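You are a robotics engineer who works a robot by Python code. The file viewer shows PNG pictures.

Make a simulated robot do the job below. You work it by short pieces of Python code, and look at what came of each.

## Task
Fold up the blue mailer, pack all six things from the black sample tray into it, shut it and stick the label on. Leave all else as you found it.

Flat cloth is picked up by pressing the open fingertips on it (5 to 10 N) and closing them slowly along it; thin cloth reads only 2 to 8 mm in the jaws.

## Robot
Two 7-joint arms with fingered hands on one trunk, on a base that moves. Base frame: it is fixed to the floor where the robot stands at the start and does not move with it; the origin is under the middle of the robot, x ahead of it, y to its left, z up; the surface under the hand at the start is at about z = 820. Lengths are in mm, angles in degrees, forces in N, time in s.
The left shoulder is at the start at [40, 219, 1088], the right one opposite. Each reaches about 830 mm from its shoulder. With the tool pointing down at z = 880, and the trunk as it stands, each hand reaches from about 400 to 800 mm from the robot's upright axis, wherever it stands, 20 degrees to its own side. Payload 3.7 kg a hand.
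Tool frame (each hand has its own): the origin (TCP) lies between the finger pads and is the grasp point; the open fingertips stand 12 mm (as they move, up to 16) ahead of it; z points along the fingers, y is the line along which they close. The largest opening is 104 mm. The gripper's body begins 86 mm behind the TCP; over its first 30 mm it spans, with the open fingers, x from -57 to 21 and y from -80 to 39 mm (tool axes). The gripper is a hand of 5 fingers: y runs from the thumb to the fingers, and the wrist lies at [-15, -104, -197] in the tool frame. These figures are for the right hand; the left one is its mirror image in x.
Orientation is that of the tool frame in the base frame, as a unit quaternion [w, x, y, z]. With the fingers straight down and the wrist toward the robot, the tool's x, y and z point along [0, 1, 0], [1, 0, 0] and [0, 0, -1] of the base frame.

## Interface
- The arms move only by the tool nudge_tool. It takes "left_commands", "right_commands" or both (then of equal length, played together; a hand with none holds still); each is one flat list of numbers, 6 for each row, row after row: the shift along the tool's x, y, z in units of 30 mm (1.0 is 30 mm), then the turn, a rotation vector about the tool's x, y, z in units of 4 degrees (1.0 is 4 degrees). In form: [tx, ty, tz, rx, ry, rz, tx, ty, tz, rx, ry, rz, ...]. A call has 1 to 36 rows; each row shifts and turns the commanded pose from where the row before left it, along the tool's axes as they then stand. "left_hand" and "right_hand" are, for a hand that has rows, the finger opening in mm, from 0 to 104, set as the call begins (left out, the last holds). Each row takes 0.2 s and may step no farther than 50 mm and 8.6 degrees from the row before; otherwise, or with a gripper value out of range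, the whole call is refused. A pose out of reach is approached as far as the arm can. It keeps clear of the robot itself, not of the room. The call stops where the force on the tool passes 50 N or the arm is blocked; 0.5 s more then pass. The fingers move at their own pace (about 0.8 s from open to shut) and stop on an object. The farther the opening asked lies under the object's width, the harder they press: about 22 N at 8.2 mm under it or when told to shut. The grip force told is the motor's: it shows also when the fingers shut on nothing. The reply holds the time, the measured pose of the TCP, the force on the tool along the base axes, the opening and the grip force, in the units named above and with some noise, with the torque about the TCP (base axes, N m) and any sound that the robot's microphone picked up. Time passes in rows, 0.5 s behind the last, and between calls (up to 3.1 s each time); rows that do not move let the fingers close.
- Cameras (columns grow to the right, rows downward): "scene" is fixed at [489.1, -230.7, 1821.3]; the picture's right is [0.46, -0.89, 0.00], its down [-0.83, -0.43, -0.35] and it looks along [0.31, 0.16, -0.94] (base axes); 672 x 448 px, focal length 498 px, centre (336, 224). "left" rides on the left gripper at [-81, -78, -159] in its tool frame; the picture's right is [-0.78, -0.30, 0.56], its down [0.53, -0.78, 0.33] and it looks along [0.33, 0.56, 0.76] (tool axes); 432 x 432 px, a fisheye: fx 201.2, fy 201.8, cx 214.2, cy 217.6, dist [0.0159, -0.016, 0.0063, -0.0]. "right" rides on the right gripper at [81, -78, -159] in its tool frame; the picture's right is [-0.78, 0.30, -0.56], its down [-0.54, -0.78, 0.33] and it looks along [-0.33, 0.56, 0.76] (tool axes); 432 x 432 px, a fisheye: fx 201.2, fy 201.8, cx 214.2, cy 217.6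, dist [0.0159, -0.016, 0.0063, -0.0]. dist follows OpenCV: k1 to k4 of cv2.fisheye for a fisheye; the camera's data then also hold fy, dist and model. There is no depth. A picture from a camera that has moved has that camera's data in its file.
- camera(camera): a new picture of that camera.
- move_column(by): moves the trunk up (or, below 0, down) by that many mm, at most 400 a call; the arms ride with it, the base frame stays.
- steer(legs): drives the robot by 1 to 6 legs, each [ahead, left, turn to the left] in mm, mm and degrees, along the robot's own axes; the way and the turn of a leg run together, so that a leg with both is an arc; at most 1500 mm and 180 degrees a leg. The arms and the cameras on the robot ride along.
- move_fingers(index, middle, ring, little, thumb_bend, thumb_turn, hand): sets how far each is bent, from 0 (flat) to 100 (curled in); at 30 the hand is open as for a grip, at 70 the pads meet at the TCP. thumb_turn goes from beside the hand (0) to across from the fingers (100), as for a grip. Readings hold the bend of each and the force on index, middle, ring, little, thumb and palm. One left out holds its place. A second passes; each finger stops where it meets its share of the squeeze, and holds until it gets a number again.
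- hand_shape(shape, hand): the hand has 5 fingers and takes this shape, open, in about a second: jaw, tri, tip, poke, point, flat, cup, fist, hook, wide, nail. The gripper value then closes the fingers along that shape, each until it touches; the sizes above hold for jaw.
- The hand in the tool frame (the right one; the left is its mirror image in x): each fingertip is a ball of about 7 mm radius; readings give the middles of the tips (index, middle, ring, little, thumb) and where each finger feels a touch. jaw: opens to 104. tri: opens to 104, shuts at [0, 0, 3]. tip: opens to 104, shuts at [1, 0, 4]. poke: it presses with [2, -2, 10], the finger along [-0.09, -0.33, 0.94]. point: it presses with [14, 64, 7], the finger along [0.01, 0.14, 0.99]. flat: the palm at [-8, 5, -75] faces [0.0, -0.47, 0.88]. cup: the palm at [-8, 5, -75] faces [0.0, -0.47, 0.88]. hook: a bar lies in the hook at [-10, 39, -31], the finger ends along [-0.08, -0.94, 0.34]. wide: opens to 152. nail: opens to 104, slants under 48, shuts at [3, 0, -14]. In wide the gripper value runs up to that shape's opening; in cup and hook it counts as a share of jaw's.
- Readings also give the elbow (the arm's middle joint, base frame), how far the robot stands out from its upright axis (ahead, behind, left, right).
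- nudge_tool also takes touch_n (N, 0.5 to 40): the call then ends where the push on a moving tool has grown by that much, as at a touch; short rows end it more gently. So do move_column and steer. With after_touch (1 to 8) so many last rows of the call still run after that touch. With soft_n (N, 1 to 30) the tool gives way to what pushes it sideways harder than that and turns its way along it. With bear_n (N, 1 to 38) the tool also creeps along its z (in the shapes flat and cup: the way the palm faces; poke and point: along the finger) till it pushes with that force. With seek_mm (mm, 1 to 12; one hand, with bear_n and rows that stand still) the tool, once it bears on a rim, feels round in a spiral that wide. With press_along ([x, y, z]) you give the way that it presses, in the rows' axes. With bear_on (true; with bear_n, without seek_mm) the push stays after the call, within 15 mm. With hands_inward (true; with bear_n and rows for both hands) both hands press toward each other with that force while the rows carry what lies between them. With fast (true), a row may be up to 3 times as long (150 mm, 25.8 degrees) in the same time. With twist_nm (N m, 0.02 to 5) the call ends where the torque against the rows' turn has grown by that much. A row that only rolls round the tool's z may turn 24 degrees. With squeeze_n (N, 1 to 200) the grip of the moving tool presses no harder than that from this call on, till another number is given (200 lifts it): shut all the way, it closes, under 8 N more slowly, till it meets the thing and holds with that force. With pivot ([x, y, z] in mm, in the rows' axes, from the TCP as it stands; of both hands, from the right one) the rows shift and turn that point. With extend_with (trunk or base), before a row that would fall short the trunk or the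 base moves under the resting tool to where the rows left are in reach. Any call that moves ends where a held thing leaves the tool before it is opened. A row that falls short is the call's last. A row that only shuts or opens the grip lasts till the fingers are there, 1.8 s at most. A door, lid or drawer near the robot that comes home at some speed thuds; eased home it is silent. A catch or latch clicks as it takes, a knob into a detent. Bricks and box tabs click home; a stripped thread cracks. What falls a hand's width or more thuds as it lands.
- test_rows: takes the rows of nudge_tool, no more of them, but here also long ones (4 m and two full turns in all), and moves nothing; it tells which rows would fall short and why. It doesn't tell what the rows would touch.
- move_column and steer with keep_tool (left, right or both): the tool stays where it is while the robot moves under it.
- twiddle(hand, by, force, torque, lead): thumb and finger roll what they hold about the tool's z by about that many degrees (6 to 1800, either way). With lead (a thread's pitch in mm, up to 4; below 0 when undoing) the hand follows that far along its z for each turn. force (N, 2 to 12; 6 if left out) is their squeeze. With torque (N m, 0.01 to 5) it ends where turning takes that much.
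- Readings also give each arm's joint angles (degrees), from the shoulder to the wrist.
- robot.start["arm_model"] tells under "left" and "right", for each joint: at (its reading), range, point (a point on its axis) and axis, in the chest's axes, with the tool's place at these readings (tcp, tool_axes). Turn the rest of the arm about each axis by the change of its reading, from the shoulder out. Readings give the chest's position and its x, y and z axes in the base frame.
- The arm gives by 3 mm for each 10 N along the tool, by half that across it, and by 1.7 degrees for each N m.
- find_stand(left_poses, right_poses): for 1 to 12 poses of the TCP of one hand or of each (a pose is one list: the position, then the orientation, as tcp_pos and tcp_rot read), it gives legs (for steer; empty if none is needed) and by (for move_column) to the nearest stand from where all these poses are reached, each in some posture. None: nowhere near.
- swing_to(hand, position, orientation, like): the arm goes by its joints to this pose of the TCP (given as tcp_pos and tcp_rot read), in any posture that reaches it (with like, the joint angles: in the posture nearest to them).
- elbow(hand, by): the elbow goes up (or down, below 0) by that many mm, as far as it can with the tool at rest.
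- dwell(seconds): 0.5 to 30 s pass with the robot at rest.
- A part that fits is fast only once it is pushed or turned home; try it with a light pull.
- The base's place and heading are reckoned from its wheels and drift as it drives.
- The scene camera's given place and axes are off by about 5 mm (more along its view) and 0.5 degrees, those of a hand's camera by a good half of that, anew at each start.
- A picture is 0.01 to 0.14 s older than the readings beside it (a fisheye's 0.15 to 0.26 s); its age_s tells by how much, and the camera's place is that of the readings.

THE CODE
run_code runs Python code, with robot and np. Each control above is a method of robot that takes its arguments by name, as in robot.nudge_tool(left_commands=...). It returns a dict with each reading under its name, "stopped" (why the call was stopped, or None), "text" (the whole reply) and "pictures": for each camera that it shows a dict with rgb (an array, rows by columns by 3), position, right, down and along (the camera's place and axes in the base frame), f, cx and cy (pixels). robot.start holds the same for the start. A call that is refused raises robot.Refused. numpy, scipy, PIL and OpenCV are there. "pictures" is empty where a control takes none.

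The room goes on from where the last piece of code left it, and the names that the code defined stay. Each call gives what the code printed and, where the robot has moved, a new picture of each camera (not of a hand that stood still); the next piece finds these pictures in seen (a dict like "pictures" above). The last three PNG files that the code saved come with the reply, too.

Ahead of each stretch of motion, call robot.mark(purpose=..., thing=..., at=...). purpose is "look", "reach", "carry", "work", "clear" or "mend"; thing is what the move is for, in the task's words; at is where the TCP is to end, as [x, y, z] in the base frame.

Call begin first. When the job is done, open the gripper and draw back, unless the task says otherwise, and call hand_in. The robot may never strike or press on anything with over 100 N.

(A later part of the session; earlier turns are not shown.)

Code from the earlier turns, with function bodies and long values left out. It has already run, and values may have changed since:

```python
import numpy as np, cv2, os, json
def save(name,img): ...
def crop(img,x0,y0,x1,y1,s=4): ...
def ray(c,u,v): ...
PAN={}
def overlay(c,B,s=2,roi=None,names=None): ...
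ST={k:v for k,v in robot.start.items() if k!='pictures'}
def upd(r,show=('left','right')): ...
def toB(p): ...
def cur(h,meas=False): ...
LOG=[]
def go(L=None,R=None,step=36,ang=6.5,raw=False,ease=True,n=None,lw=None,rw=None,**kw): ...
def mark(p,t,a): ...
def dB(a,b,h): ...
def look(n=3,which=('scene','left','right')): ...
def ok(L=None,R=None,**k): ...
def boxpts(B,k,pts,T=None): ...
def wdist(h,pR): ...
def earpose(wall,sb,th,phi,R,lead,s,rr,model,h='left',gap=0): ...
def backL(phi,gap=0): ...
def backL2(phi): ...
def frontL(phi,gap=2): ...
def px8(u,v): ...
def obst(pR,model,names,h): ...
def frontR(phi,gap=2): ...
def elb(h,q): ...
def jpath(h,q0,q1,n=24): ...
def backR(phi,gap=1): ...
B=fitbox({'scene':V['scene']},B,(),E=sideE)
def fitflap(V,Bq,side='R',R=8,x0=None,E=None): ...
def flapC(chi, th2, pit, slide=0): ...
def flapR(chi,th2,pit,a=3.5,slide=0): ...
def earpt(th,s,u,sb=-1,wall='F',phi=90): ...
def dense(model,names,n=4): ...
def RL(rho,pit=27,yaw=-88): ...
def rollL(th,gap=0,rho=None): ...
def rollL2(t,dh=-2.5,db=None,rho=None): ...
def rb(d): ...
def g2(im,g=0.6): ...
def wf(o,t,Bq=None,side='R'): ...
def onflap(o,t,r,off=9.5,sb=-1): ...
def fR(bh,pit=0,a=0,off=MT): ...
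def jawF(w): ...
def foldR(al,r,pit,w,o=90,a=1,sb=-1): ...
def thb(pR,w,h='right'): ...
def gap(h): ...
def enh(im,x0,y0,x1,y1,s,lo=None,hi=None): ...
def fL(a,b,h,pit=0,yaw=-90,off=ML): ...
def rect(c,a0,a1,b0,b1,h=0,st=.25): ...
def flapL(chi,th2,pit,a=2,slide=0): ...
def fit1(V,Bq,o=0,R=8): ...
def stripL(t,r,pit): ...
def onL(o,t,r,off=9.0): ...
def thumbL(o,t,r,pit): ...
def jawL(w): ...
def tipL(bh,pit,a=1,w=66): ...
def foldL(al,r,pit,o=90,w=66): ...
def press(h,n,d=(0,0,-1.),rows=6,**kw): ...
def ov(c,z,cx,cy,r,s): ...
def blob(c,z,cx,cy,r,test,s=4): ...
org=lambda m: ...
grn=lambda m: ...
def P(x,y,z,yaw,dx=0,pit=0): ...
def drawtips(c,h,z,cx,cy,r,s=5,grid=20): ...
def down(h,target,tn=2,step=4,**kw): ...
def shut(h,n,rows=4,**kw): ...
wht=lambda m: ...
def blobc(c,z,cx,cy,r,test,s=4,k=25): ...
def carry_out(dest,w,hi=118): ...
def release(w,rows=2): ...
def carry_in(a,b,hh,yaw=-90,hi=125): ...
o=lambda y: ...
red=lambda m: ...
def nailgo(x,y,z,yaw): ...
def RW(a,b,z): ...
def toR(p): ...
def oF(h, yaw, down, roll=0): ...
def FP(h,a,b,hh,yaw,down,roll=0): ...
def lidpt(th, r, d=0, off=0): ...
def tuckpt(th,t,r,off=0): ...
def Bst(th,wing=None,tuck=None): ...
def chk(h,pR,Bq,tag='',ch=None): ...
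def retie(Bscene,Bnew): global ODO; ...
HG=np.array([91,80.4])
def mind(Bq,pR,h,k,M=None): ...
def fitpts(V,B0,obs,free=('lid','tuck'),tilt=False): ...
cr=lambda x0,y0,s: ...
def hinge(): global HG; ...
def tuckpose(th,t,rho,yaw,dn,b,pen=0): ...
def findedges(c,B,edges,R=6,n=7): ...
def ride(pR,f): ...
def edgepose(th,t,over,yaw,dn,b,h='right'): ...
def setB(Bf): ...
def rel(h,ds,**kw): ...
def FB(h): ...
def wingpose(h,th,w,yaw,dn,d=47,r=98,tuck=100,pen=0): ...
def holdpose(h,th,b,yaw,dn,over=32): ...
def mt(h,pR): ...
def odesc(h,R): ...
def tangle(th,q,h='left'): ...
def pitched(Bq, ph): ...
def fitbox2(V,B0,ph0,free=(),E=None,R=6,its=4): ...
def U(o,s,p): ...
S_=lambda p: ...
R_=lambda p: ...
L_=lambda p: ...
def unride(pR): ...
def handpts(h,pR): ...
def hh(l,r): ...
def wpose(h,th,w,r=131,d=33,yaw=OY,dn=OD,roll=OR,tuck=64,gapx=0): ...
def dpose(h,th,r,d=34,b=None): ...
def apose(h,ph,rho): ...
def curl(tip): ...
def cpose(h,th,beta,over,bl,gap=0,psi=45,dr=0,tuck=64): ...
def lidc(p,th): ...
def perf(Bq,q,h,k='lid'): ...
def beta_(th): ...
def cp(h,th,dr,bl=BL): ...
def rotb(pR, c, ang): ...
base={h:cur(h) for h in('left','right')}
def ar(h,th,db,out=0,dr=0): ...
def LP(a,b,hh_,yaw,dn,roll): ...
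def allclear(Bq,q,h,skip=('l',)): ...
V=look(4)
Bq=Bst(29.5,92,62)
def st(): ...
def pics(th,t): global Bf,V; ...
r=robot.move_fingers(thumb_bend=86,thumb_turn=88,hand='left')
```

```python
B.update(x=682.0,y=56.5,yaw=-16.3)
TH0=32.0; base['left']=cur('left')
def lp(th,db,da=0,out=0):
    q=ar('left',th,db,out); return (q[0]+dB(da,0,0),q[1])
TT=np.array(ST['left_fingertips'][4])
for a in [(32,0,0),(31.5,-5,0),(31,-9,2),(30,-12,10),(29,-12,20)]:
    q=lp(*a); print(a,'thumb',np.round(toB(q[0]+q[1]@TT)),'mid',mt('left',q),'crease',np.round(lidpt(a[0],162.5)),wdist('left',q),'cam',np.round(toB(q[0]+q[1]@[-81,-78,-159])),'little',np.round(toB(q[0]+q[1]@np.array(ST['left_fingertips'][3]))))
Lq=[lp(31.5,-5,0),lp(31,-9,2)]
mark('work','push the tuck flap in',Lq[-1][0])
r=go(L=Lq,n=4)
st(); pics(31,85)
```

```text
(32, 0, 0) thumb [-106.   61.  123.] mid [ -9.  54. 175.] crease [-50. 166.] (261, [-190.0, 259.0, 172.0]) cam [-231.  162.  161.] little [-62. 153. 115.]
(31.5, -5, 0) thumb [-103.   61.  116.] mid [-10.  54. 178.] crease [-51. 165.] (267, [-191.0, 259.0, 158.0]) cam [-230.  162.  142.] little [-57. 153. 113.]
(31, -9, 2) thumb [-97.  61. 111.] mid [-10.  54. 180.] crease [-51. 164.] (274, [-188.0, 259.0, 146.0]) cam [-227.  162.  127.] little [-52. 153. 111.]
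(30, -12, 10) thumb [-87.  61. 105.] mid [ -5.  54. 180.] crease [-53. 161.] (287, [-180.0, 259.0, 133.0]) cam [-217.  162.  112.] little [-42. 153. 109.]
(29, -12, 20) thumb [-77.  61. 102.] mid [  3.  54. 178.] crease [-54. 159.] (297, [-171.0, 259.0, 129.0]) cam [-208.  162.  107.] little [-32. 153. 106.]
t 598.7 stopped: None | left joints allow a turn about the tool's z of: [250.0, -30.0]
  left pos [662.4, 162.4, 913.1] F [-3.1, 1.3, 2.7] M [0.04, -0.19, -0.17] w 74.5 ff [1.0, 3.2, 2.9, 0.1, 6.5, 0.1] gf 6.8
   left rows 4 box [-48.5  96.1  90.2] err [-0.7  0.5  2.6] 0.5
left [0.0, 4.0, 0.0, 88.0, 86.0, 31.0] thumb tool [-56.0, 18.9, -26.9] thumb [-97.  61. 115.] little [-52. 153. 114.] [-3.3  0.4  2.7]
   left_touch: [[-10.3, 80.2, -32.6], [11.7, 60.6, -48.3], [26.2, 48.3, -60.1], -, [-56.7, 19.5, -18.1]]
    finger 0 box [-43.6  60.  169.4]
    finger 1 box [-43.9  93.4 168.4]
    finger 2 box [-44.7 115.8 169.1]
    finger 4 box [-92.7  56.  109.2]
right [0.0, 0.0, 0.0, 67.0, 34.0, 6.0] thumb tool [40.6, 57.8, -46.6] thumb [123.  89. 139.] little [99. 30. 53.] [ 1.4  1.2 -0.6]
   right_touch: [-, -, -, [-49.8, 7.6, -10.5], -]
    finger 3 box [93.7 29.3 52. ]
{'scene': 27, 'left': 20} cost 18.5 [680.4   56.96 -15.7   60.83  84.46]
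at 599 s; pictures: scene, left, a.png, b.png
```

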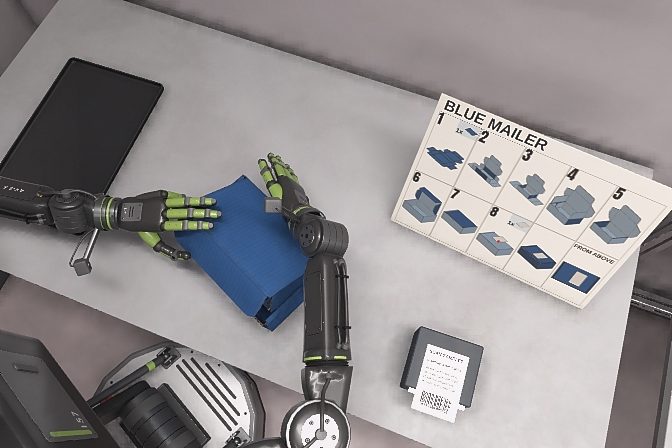

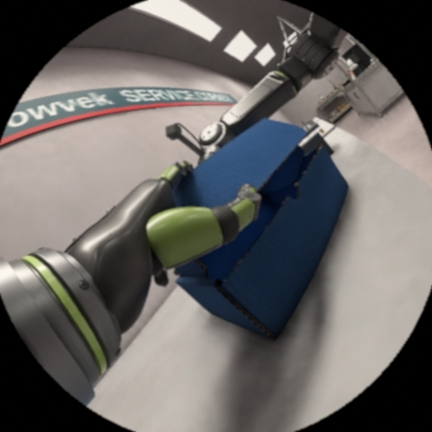

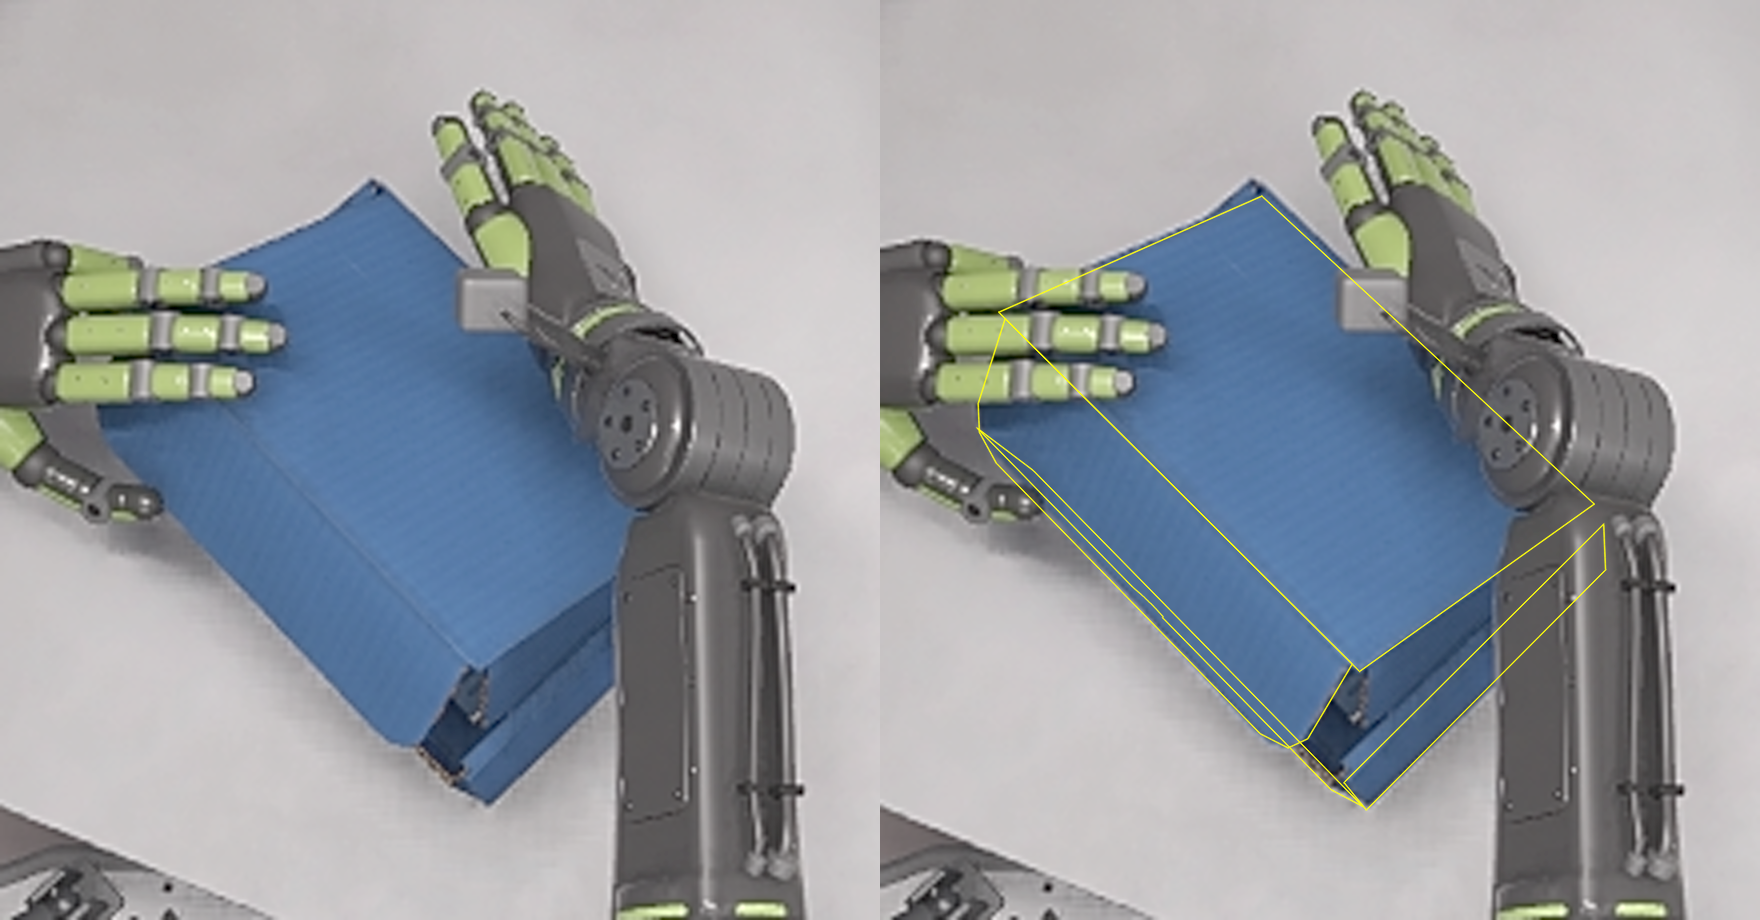

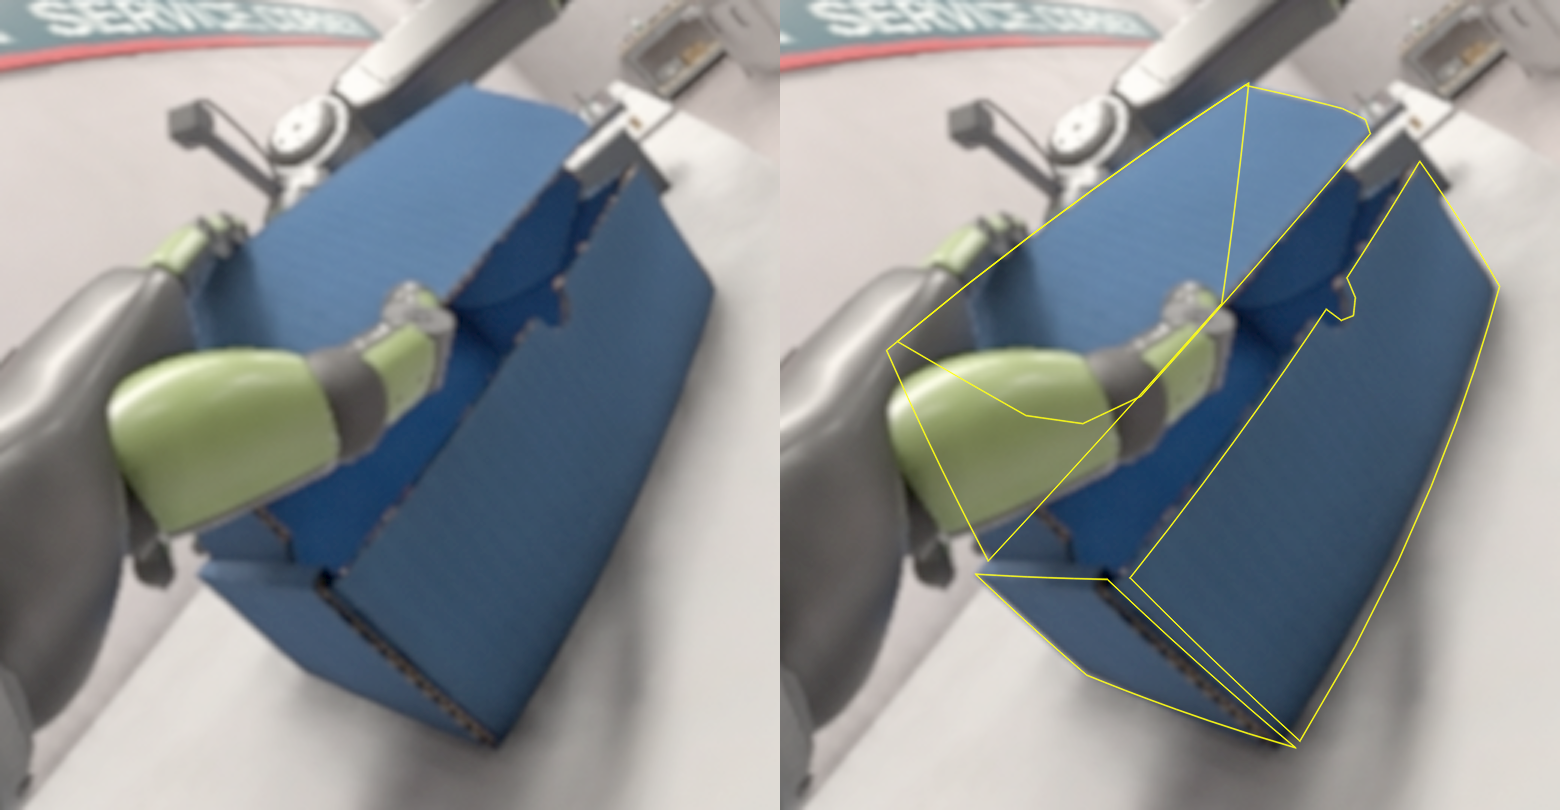

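```python
r=robot.move_fingers(thumb_bend=87,thumb_turn=50,hand='left'); upd(r); LOG.append(r)
st(); pics(31,78)
```

```text
t 600.0 stopped: None | 
  left pos [662.9, 161.6, 912.1] F [-1.7, 0.3, 3.8] M [-0.03, -0.14, -0.04] w 69.4 ff [0.4, 2.3, 0.4, 0.0, 0.6, 0.1] gf 2.3
  right pos [763.4, 95.3, 905.8] F [2.7, 0.8, -0.3] M [0.01, -0.07, 0.06] w 39.3 ff [0.0, 0.1, 0.1, 2.1, 0.0, 0.0] gf 0.6
left [0.0, 4.0, 0.0, 88.0, 90.0, 27.0] thumb tool [-56.5, 25.6, -34.2] thumb [-99.  60. 124.] little [-52. 152. 113.] [-1.7 -0.2  3.8]
   left_touch: [[-11.6, 78.5, -33.8], [10.9, 59.3, -49.7], [25.9, 47.0, -60.0], -, [-51.6, 23.5, -27.4]]
    finger 0 box [-45.1  60.1 167.8]
    finger 1 box [-45.   93.7 167.2]
    finger 2 box [-44.6 115.7 167. ]
    finger 4 box [-91.9  61.  118.1]
right [0.0, 0.0, 0.0, 67.0, 34.0, 6.0] thumb tool [40.6, 57.8, -46.6] thumb [124.  89. 139.] little [99. 30. 52.] [ 2.4  1.5 -0.3]
   right_touch: [-, -, -, [-49.5, 7.9, -11.6], -]
    finger 3 box [95.  29.  52.7]
{'scene': 22, 'left': 20} cost 13.9 [680.51  56.58 -15.06  61.72  79.48]
at 600 s; pictures: scene, left, a.png, b.png
```

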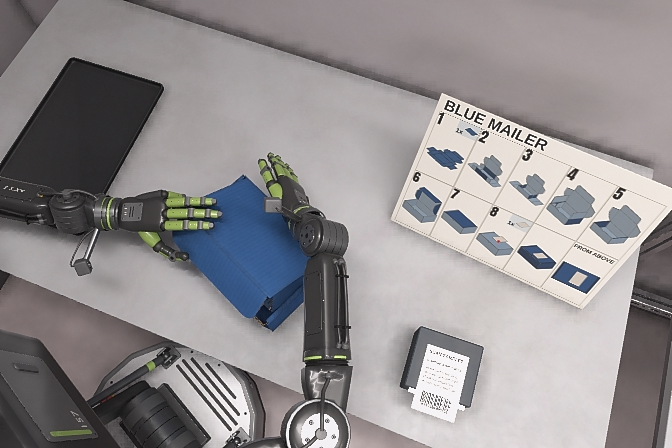

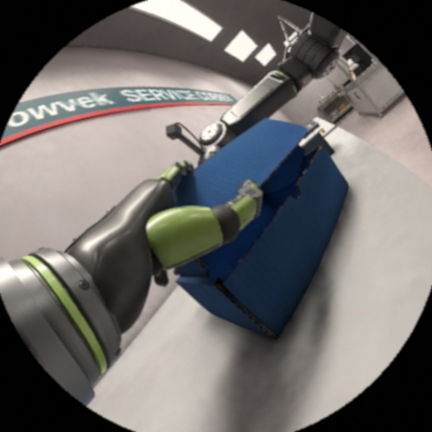

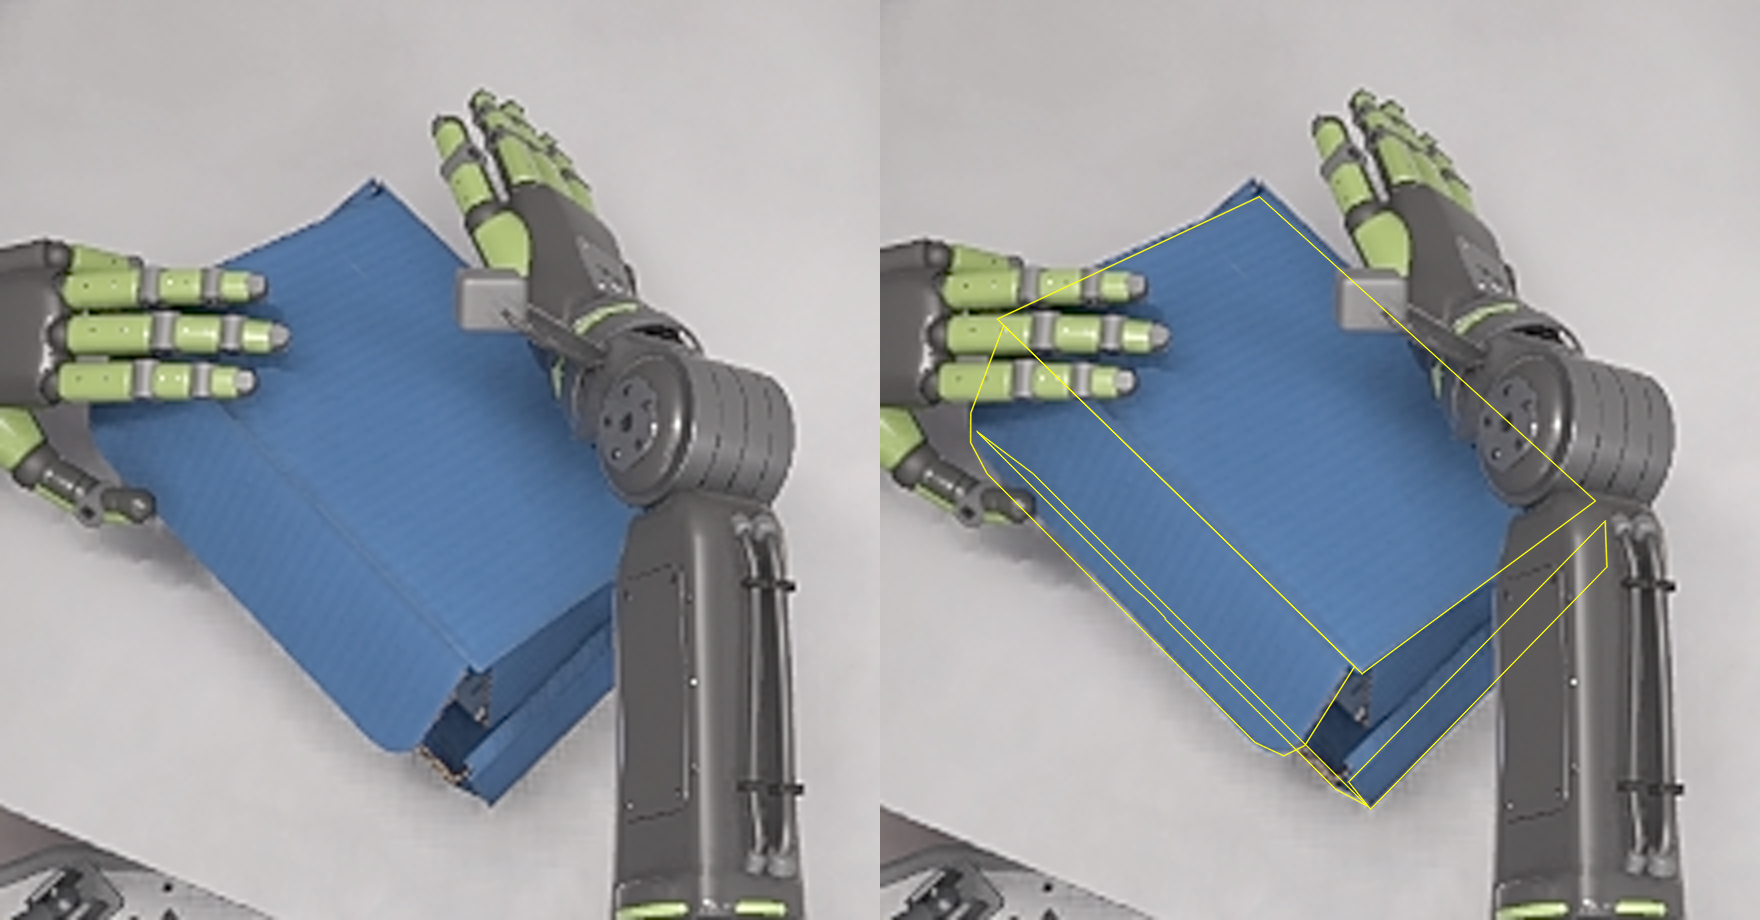

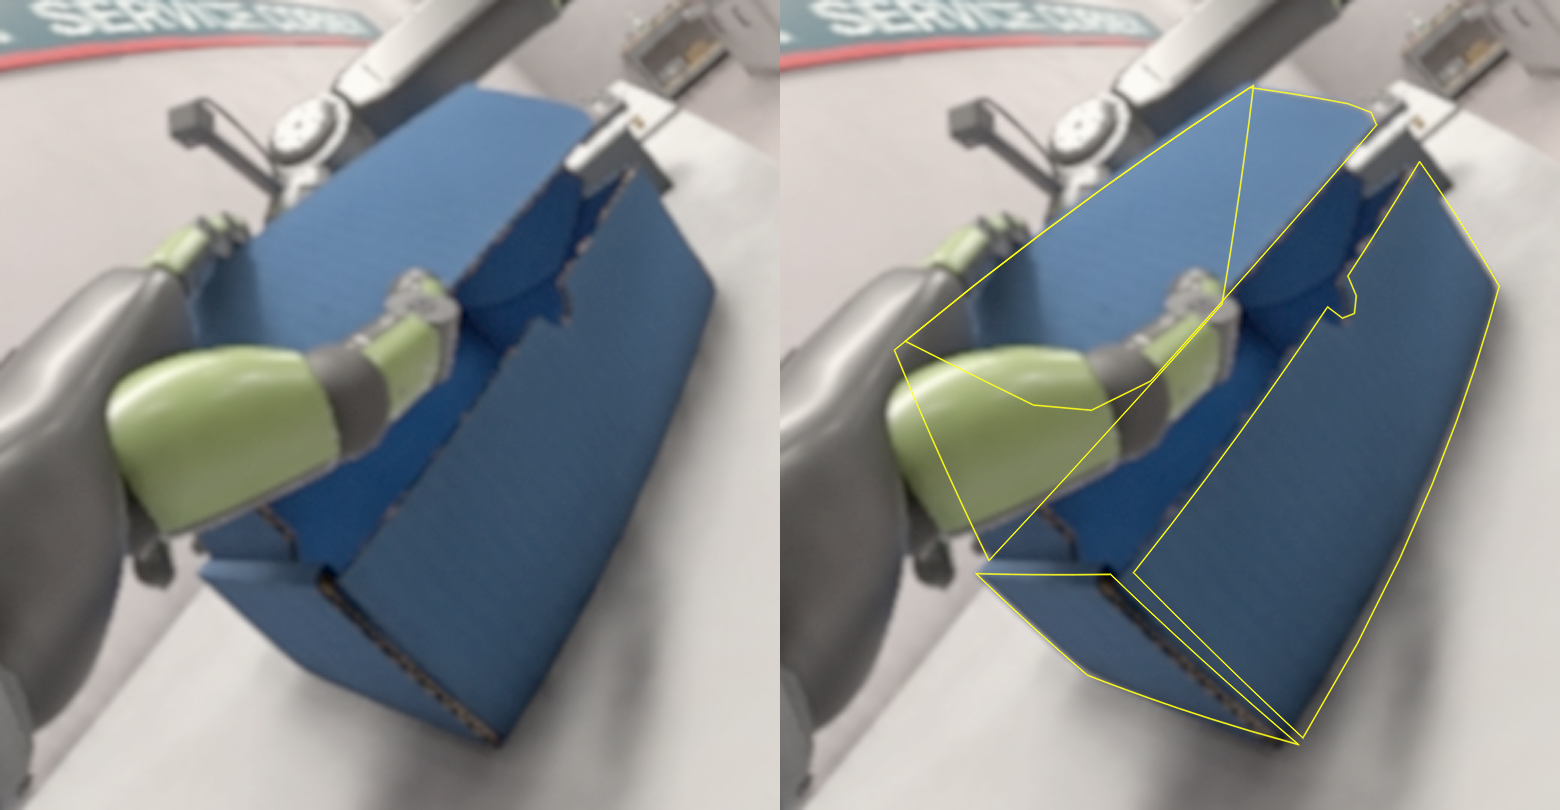

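```python
B.update(x=682.0,y=56.3,yaw=-15.8)
TH0=31.3; base['left']=cur('left'); TT=np.array(ST['left_fingertips'][4])
A=[(31.3,-2.5,5),(31.3,-3,13),(31.3,-2,23)]
for a in [(31.3,0,0)]+A:
    q=lp(*a); print(a,'thumb',np.round(toB(q[0]+q[1]@TT)),'mid',mt('left',q),perf(Bst(a[0],92,100),q,'left'))
Lq=[lp(*a) for a in A]
mark('work','push the tuck flap in',Lq[-1][0])
r=go(L=Lq,n=7)
st(); pics(29.5,98)
```

```text
(31.3, 0, 0) thumb [-98.  61. 122.] mid [-10.  54. 180.] i-3@70 m-4@104 r-1@124 l15@137 t22@60
(31.3, -2.5, 5) thumb [-91.  61. 120.] mid [ -6.  54. 182.] i-5@75 m-6@109 r1@125 l13@134 t18@60
(31.3, -3, 13) thumb [-82.  61. 120.] mid [  2.  54. 182.] i-7@86 m-10@116 r4@127 l10@132 t10@60
(31.3, -2, 23) thumb [-73.  61. 121.] mid [ 13.  54. 181.] i-11@98 m-7@120 r8@130 l8@130 t3@60
t 601.9 stopped: None | left joints allow a turn about the tool's z of: [270.0, -120.0]
  left pos [685.3, 153.4, 914.7] F [-7.4, 2.0, 5.1] M [-0.04, -0.29, -0.12] w 56.1 ff [0.7, 4.7, 0.1, 0.1, 3.9, 0.1] gf 4.4
   left rows 7 box [-23.3  94.3  91.8] err [-2.5 -1.5  4. ] 1.0
left [0.0, 4.0, 0.0, 88.0, 99.0, 25.0] thumb tool [-45.1, 35.9, -41.8] thumb [-68.  65. 138.] little [-28. 151. 115.] [-7.7 -0.1  5.1]
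   left_touch: [[-9.9, 53.4, -52.4], [9.8, 37.6, -67.4], -, -, [-45.3, 39.0, -33.8]]
    finger 0 box [-42.9  83.8 163.9]
    finger 1 box [-42.8 113.2 164.7]
    finger 4 box [-62.8  59.2 135.5]
right [0.0, 0.0, 0.0, 66.0, 34.0, 6.0] thumb tool [40.6, 57.8, -46.6] thumb [126.  88. 140.] little [101.  31.  53.] [ 6.5 -0.  -1.1]
   right_touch: [-, -, -, [-47.8, 9.0, -9.8], -]
    finger 3 box [96.6 30.6 53.3]
{'scene': 39, 'left': 19} cost 21.0 [685.82  58.48 -17.51  66.8   90.31]
at 602 s; pictures: scene, left, a.png, b.png
```

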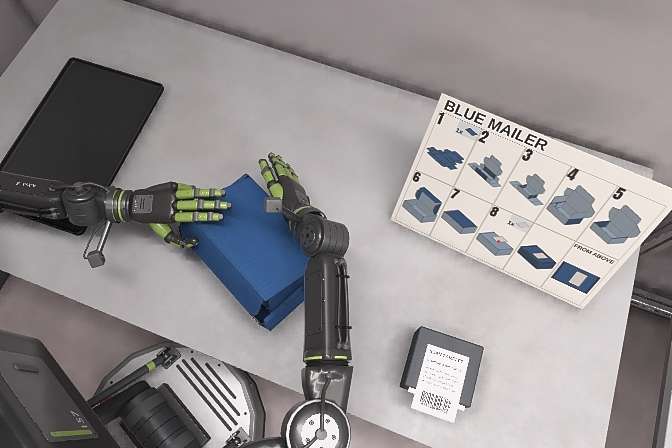

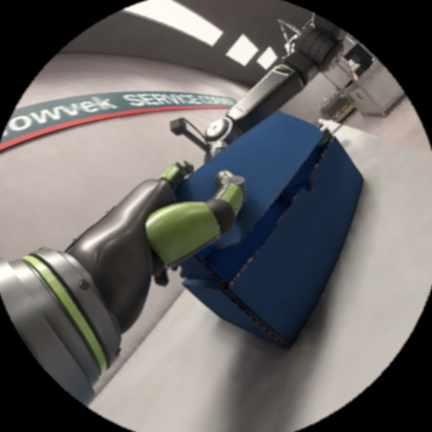

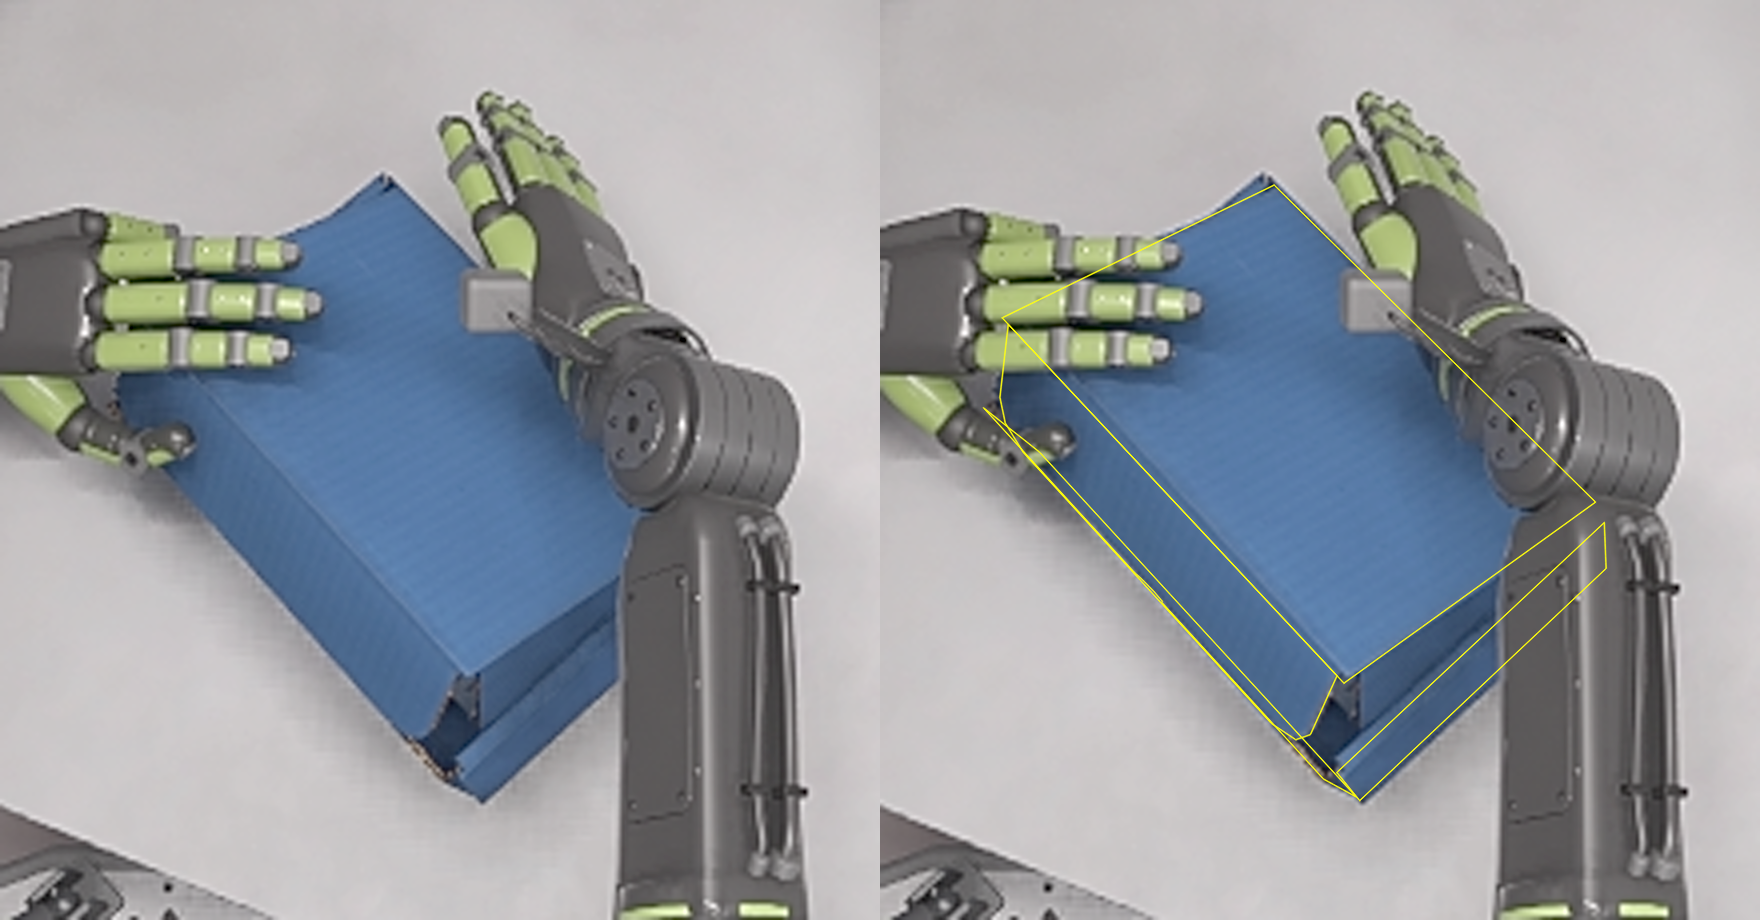

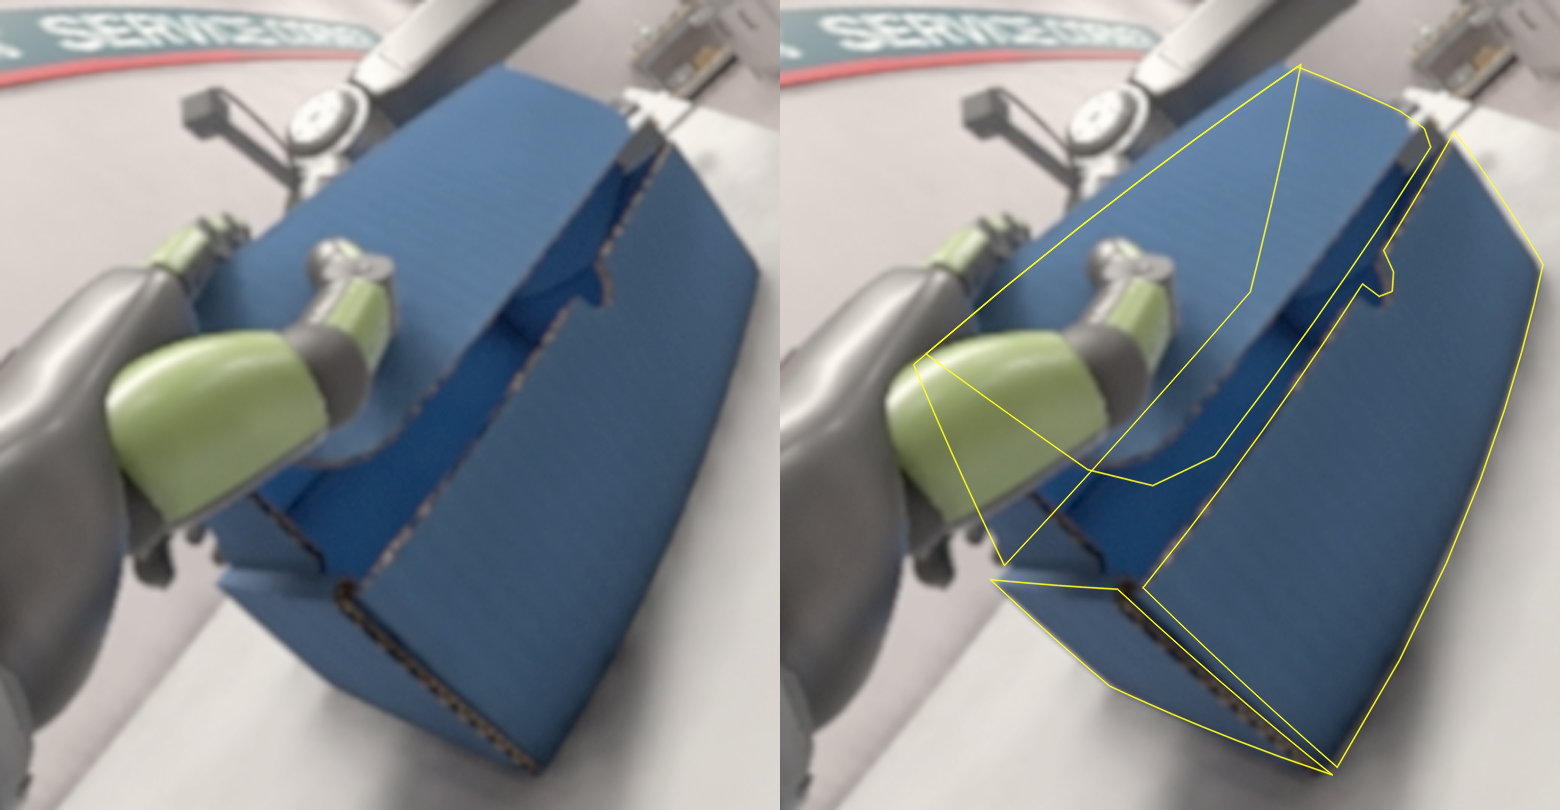

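```python
S_=lambda p:U((150,130),4,p); L_=lambda p:U((110,90),3,p)
def ah(c,uv):
    # ray of a pixel in the box's a-h plane: origin and direction
    o=toB(c['position']); d=toB(c['position']+100*ray(c,np.array(uv,float)))-o; return o,d/np.linalg.norm(d)
obs=[('left','lid',(333,-118.5),L_((508,66))),('left','front',(-166.3,-126.5),L_((668,138))),('left','front',(-166.3,126.5),L_((356,594))),('left','floor',(-85.3,129),L_((539,770))),('left','floor',(-85.3,-129),L_((759,270))),('left','front',(-155.8,0),L_((606,302))),
('scene','lid',(333,-118.5),S_((468,678))),('scene','front',(-166.3,-126.5),S_((450,778))),('scene','floor',(-85.3,-129),S_((482,800))),('scene','back',(167.5,126.5),S_((386,177)))]
Bf=fitpts(V,Bst(30,92,96),obs,free=('lid',)); th=setB(Bf); print(th,lidpt(th,162.5))
def tuck_t(c,uv,th):
    o,d=ah(c,uv); n=np.array([-d[2],d[0]]); n/=np.linalg.norm(n); ts=np.arange(70,125,.25); e=np.array([abs((tuckpt(th,t,74.6)-o[[0,2]])@n) for t in ts]); i=e.argmin(); return ts[i],round(e[i],1),np.round(tuckpt(th,ts[i],74.6),1)
for p in [(620,142),(500,310),(420,408)]: print(tuck_t(V['left'],L_(p),th))
for p in [(300,627),(380,715),(210,525)]: print(tuck_t(V['scene'],S_(p),th))
Bq=Bst(th,92,97)
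save('a.png',np.hstack([g2(crop(V['scene']['rgb'],170,220,290,340,7),.6),g2(overlay(V['scene'],Bq,7,(170,220,290,340),names=('front','lid','tuck','outR')),.6)]))
save('b.png',np.hstack([g2(crop(V['left']['rgb'],110,90,370,360,3),.6),g2(overlay(V['left'],Bq,3,(110,90,370,360),names=('front','lid','tuck','outL')),.6)]))
st()
```

```text
[689.   58.  -17.7  65.5] [ 0.7 -0.2  0.5 -1.1 -0.7 -1.4  1.   1.3 -0.1 -1.8 -0.6 -1.9  0.4 -1.4 -0.8 -1.3  0.1 -1.3  0.6 -1.8]
27.515348776353548 [-56.12 155.19]
Traceback (most recent call last):
  File "code272", line 10, in <module>
    for p in [(620,142),(500,310),(420,408)]: print(tuck_t(V['left'],L_(p),th))
                                                    ~~~~~~^^^^^^^^^^^^^^^^^^^^
  File "code272", line 9, in tuck_t
    o,d=ah(c,uv); n=np.array([-d[2],d[0]]); n/=np.linalg.norm(n); ts=np.arange(70,125,.25); e=np.array([abs((tuckpt(th,t,74.6)-o[[0,2]])@n) for t in ts]); i=e.argmin(); return ts[i],round(e[i],1),np.round(tuckpt(th,ts[i],74.6),1)
        ~~^^^^^^
  File "code272", line 4, in ah
    o=toB(c['position']); d=toB(c['position']+100*ray(c,np.array(uv,float)))-o; return o,d/np.linalg.norm(d)
                                                  ~~~^^^^^^^^^^^^^^^^^^^^^^
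TypeError: ray() missing 1 required positional argument: 'v'
at 602 s; pictures: none, as the robot has not moved
```

```python
def ah(c,uv):
    o=toB(c['position']); d=toB(c['position']+100*ray(c,float(uv[0]),float(uv[1])))-o; return o,d/np.linalg.norm(d)
Bt=fitpts(V,Bst(30,92,96),obs,free=('lid',),tilt=True)
print(np.round([toB(p) for p in boxpts(Bt,'floor',PAN['floor'][3])],1))
cr_=toB(boxpts(Bt,'lid',[(333,0)])[0]); fw=toB(boxpts(Bt,'front',[(-166.3,0)])[0]); print('crease',cr_,'front top',fw,'theta',180-87-Bt['ang']['lid'])
def tuck_e(c,uv,cr_):
    o,d=ah(c,uv); n=np.array([-d[2],d[0]]); n/=np.linalg.norm(n); an=np.radians(np.arange(0,50,.25)); E=cr_[[0,2]]+74.6*np.c_[-np.sin(an),-np.cos(an)]; e=np.abs((E-o[[0,2]])@n); i=e.argmin(); return round(np.degrees(an[i]),1),round(e[i],1),np.round(E[i],1)
for p in [(620,142),(500,310),(420,408)]: print(tuck_e(V['left'],L_(p),cr_))
for p in [(300,627),(380,715),(210,525)]: print(tuck_e(V['scene'],S_(p),cr_))
Bt['ang']['tuck']=95
save('a.png',np.hstack([g2(crop(V['scene']['rgb'],170,220,290,340,7),.6),g2(overlay(V['scene'],Bt,7,(170,220,290,340),names=('front','lid','tuck','outR')),.6)]))
save('b.png',np.hstack([g2(crop(V['left']['rgb'],110,90,370,360,3),.6),g2(overlay(V['left'],Bt,3,(110,90,370,360),names=('front','lid','tuck','outL')),.6)]))
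st()
```

```text
[690.4  56.9 -18.   64.9   0.1  -0.7  -1.1] [ 0.8 -0.4  1.4 -0.2  0.2 -0.3  0.2  1.2  0.1 -0.7  0.  -0.5  0.5 -1.2 -0.6 -1.   0.7 -1.4  1.5 -2. ]
[[  86.1  125.6    0.1]
 [  84.7 -127.8   -0.3]
 [ -82.9 -126.8   -2.3]
 [ -81.4  126.5   -1.9]]
crease [-55.58  -0.56 155.54] front top [-89.34  -0.24  77.14] theta 28.145210916538986
(np.float64(39.8), np.float64(0.1), array([-103.3,   98.2]))
(np.float64(36.2), np.float64(0.1), array([-99.7,  95.4]))
(np.float64(36.8), np.float64(0.0), array([-100.2,   95.8]))
(np.float64(31.5), np.float64(0.0), array([-94.6,  91.9]))
(np.float64(31.5), np.float64(0.1), array([-94.6,  91.9]))
(np.float64(30.8), np.float64(0.0), array([-93.7,  91.4]))
left [0.0, 4.0, 0.0, 88.0, 99.0, 25.0] thumb tool [-45.1, 35.9, -41.8] thumb [-77.  59. 138.] little [-39. 147. 115.] [-7.7 -0.3  5.1]
   left_touch: [[-9.9, 53.4, -52.4], [9.8, 37.6, -67.4], -, -, [-45.3, 39.0, -33.8]]
    finger 0 box [-51.8  78.6 163.9]
    finger 1 box [-52.6 107.9 164.7]
    finger 4 box [-70.9  53.3 135.5]
right [0.0, 0.0, 0.0, 66.0, 34.0, 6.0] thumb tool [40.6, 57.8, -46.6] thumb [117.  88. 140.] little [93. 30. 53.] [ 6.5  0.2 -1.1]
   right_touch: [-, -, -, [-47.8, 9.0, -9.8], -]
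    finger 3 box [89.4 30.  53.3]
at 602 s; pictures: a.png, b.png
```

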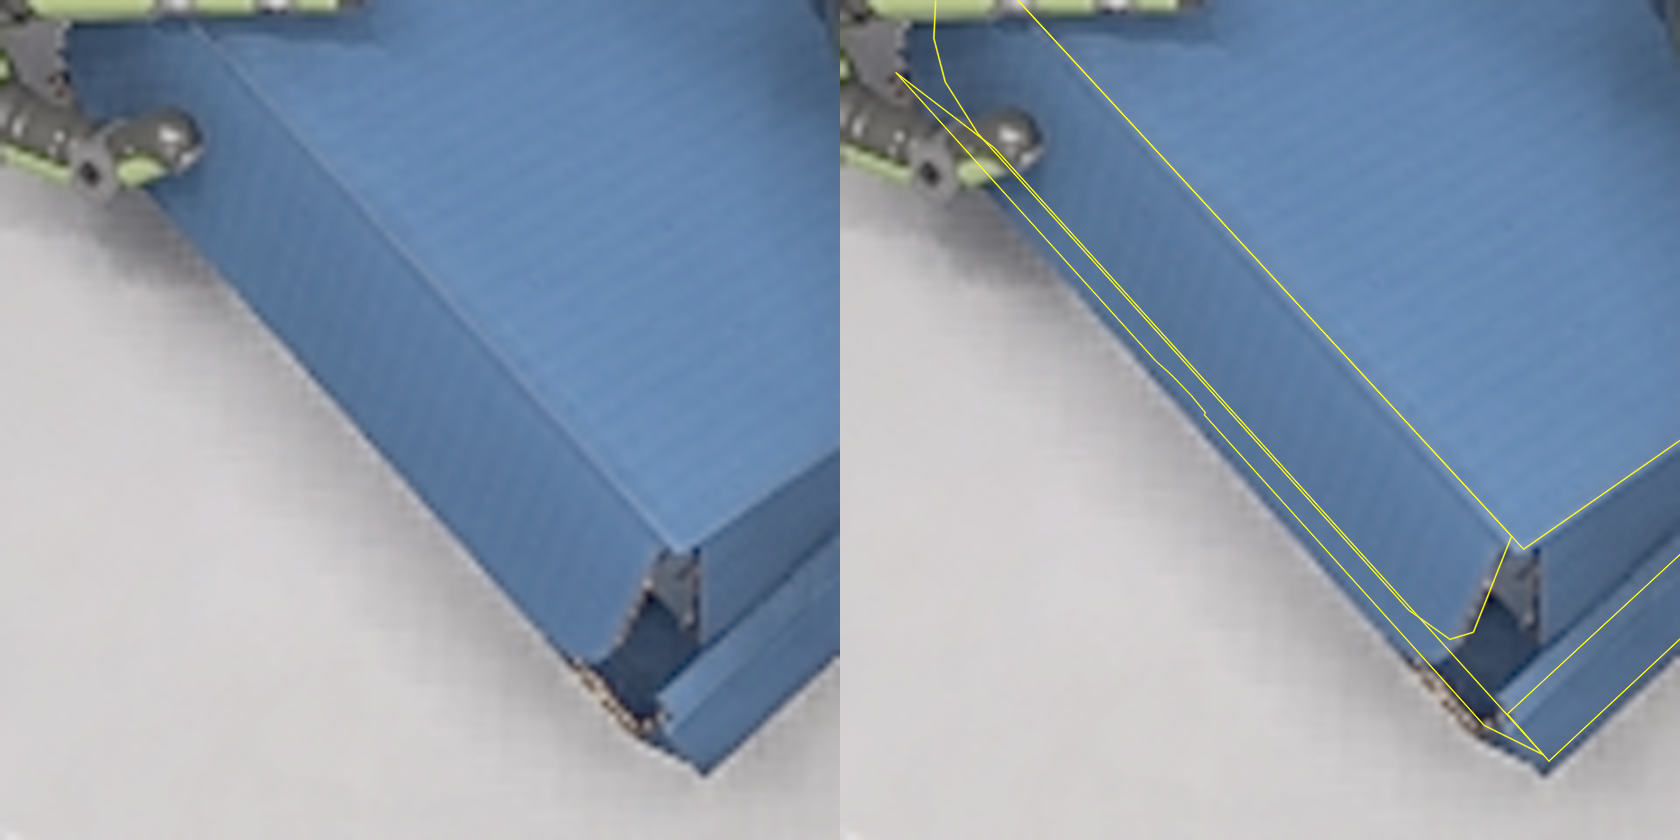

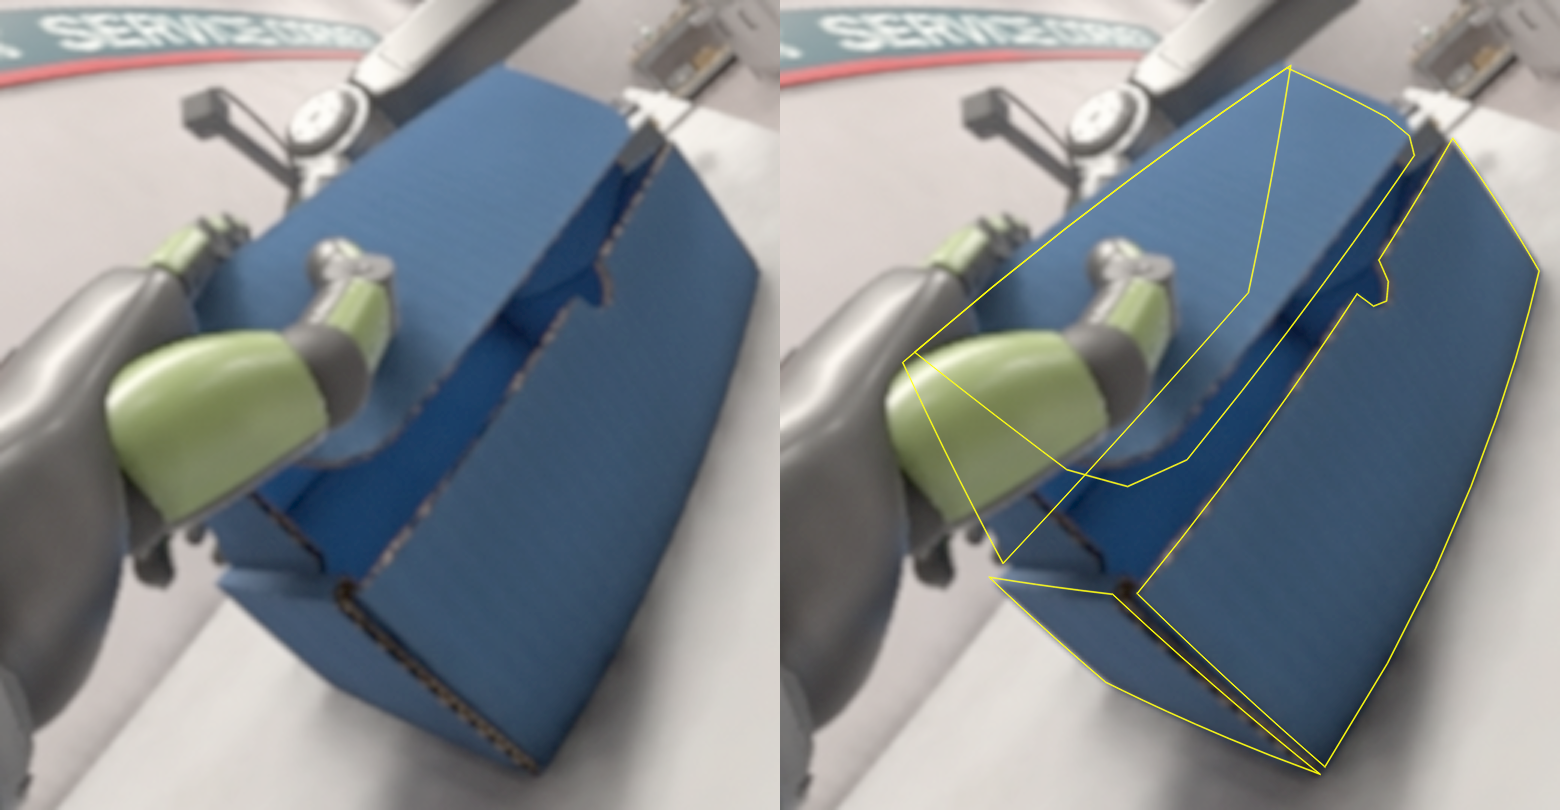

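```python
B.update(x=688.0,y=57.0,yaw=-17.7)
base['left']=cur('left'); TT=np.array(ST['left_fingertips'][4]); CR=np.array([-51.5,162.5])
Lq=[rotb(base['left'],CR,a) for a in (-6,-13)]
q=Lq[-1]; print('thumb',np.round(toB(q[0]+q[1]@TT)),'mid',mt('left',q),wdist('left',q),'cam',np.round(toB(q[0]+q[1]@[-81,-78,-159])),odesc('left',q[1]))
q2=rotb(q,HG,-10); print('thumb',np.round(toB(q2[0]+q2[1]@TT)),wdist('left',q2),'cam',np.round(toB(q2[0]+q2[1]@[-81,-78,-159])))
if ok(L=Lq):
    mark('work','push the tuck flap in',Lq[-1][0])
    r=go(L=Lq,n=5)
    st(); V=look(3)
    save('a.png',g2(crop(V['scene']['rgb'],160,160,350,340,5),.6))
    save('b.png',g2(crop(V['left']['rgb'],110,70,400,380,3),.6))
```

```text
thumb [-66.  62. 131.] mid [ -0.  52. 194.] (316, [-168.0, 253.0, 113.0]) cam [-198.  155.   86.] ([-49.0, -16.0], [0.41, 0.01, -0.91])
thumb [-73.  62. 103.] (339, [-170.0, 253.0, 68.0]) cam [-195.  155.   36.]
3 rows: every row is in reach
t 603.1 stopped: stopped in row 2 (left hand): the held thing left the tool; the commanded pose is now the measured one | left joints allow a turn about the tool's z of: [270.0, -120.0] / stopped in row 2 (left hand): the held thing left the tool; the commanded pose is now the measured one
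  left pos [686.6, 153.9, 913.1] F [-2.7, -0.3, 1.1] M [-0.02, -0.04, -0.09] w 70.2 ff [0.2, 0.5, 0.0, 0.0, 3.1, 0.1] gf 2.3
   left rows 5 box [-30.8  91.9  90.2] err [-16.6   4.   -4.4] 12.6
left [0.0, 4.0, 0.0, 88.0, 88.0, 28.0] thumb tool [-53.7, 23.4, -38.6] thumb [-83.  61. 124.] little [-37. 149. 113.] [-2.5 -1.1  1.1]
   left_touch: [-, [9.4, 29.4, -71.1], -, -, [-52.6, 27.1, -29.3]]
    finger 1 box [-55.7 116.1 159.5]
    finger 4 box [-75.8  54.9 121.3]
right [0.0, 0.0, 0.0, 68.0, 34.0, 6.0] thumb tool [40.6, 57.8, -46.6] thumb [118.  90. 140.] little [93. 31. 54.] [2.7 2.2 1. ]
   right_touch: [-, -, -, [-47.7, 7.4, -10.0], -]
    finger 3 box [89.  30.8 53.9]
at 603 s; pictures: scene, left, a.png, b.png
```

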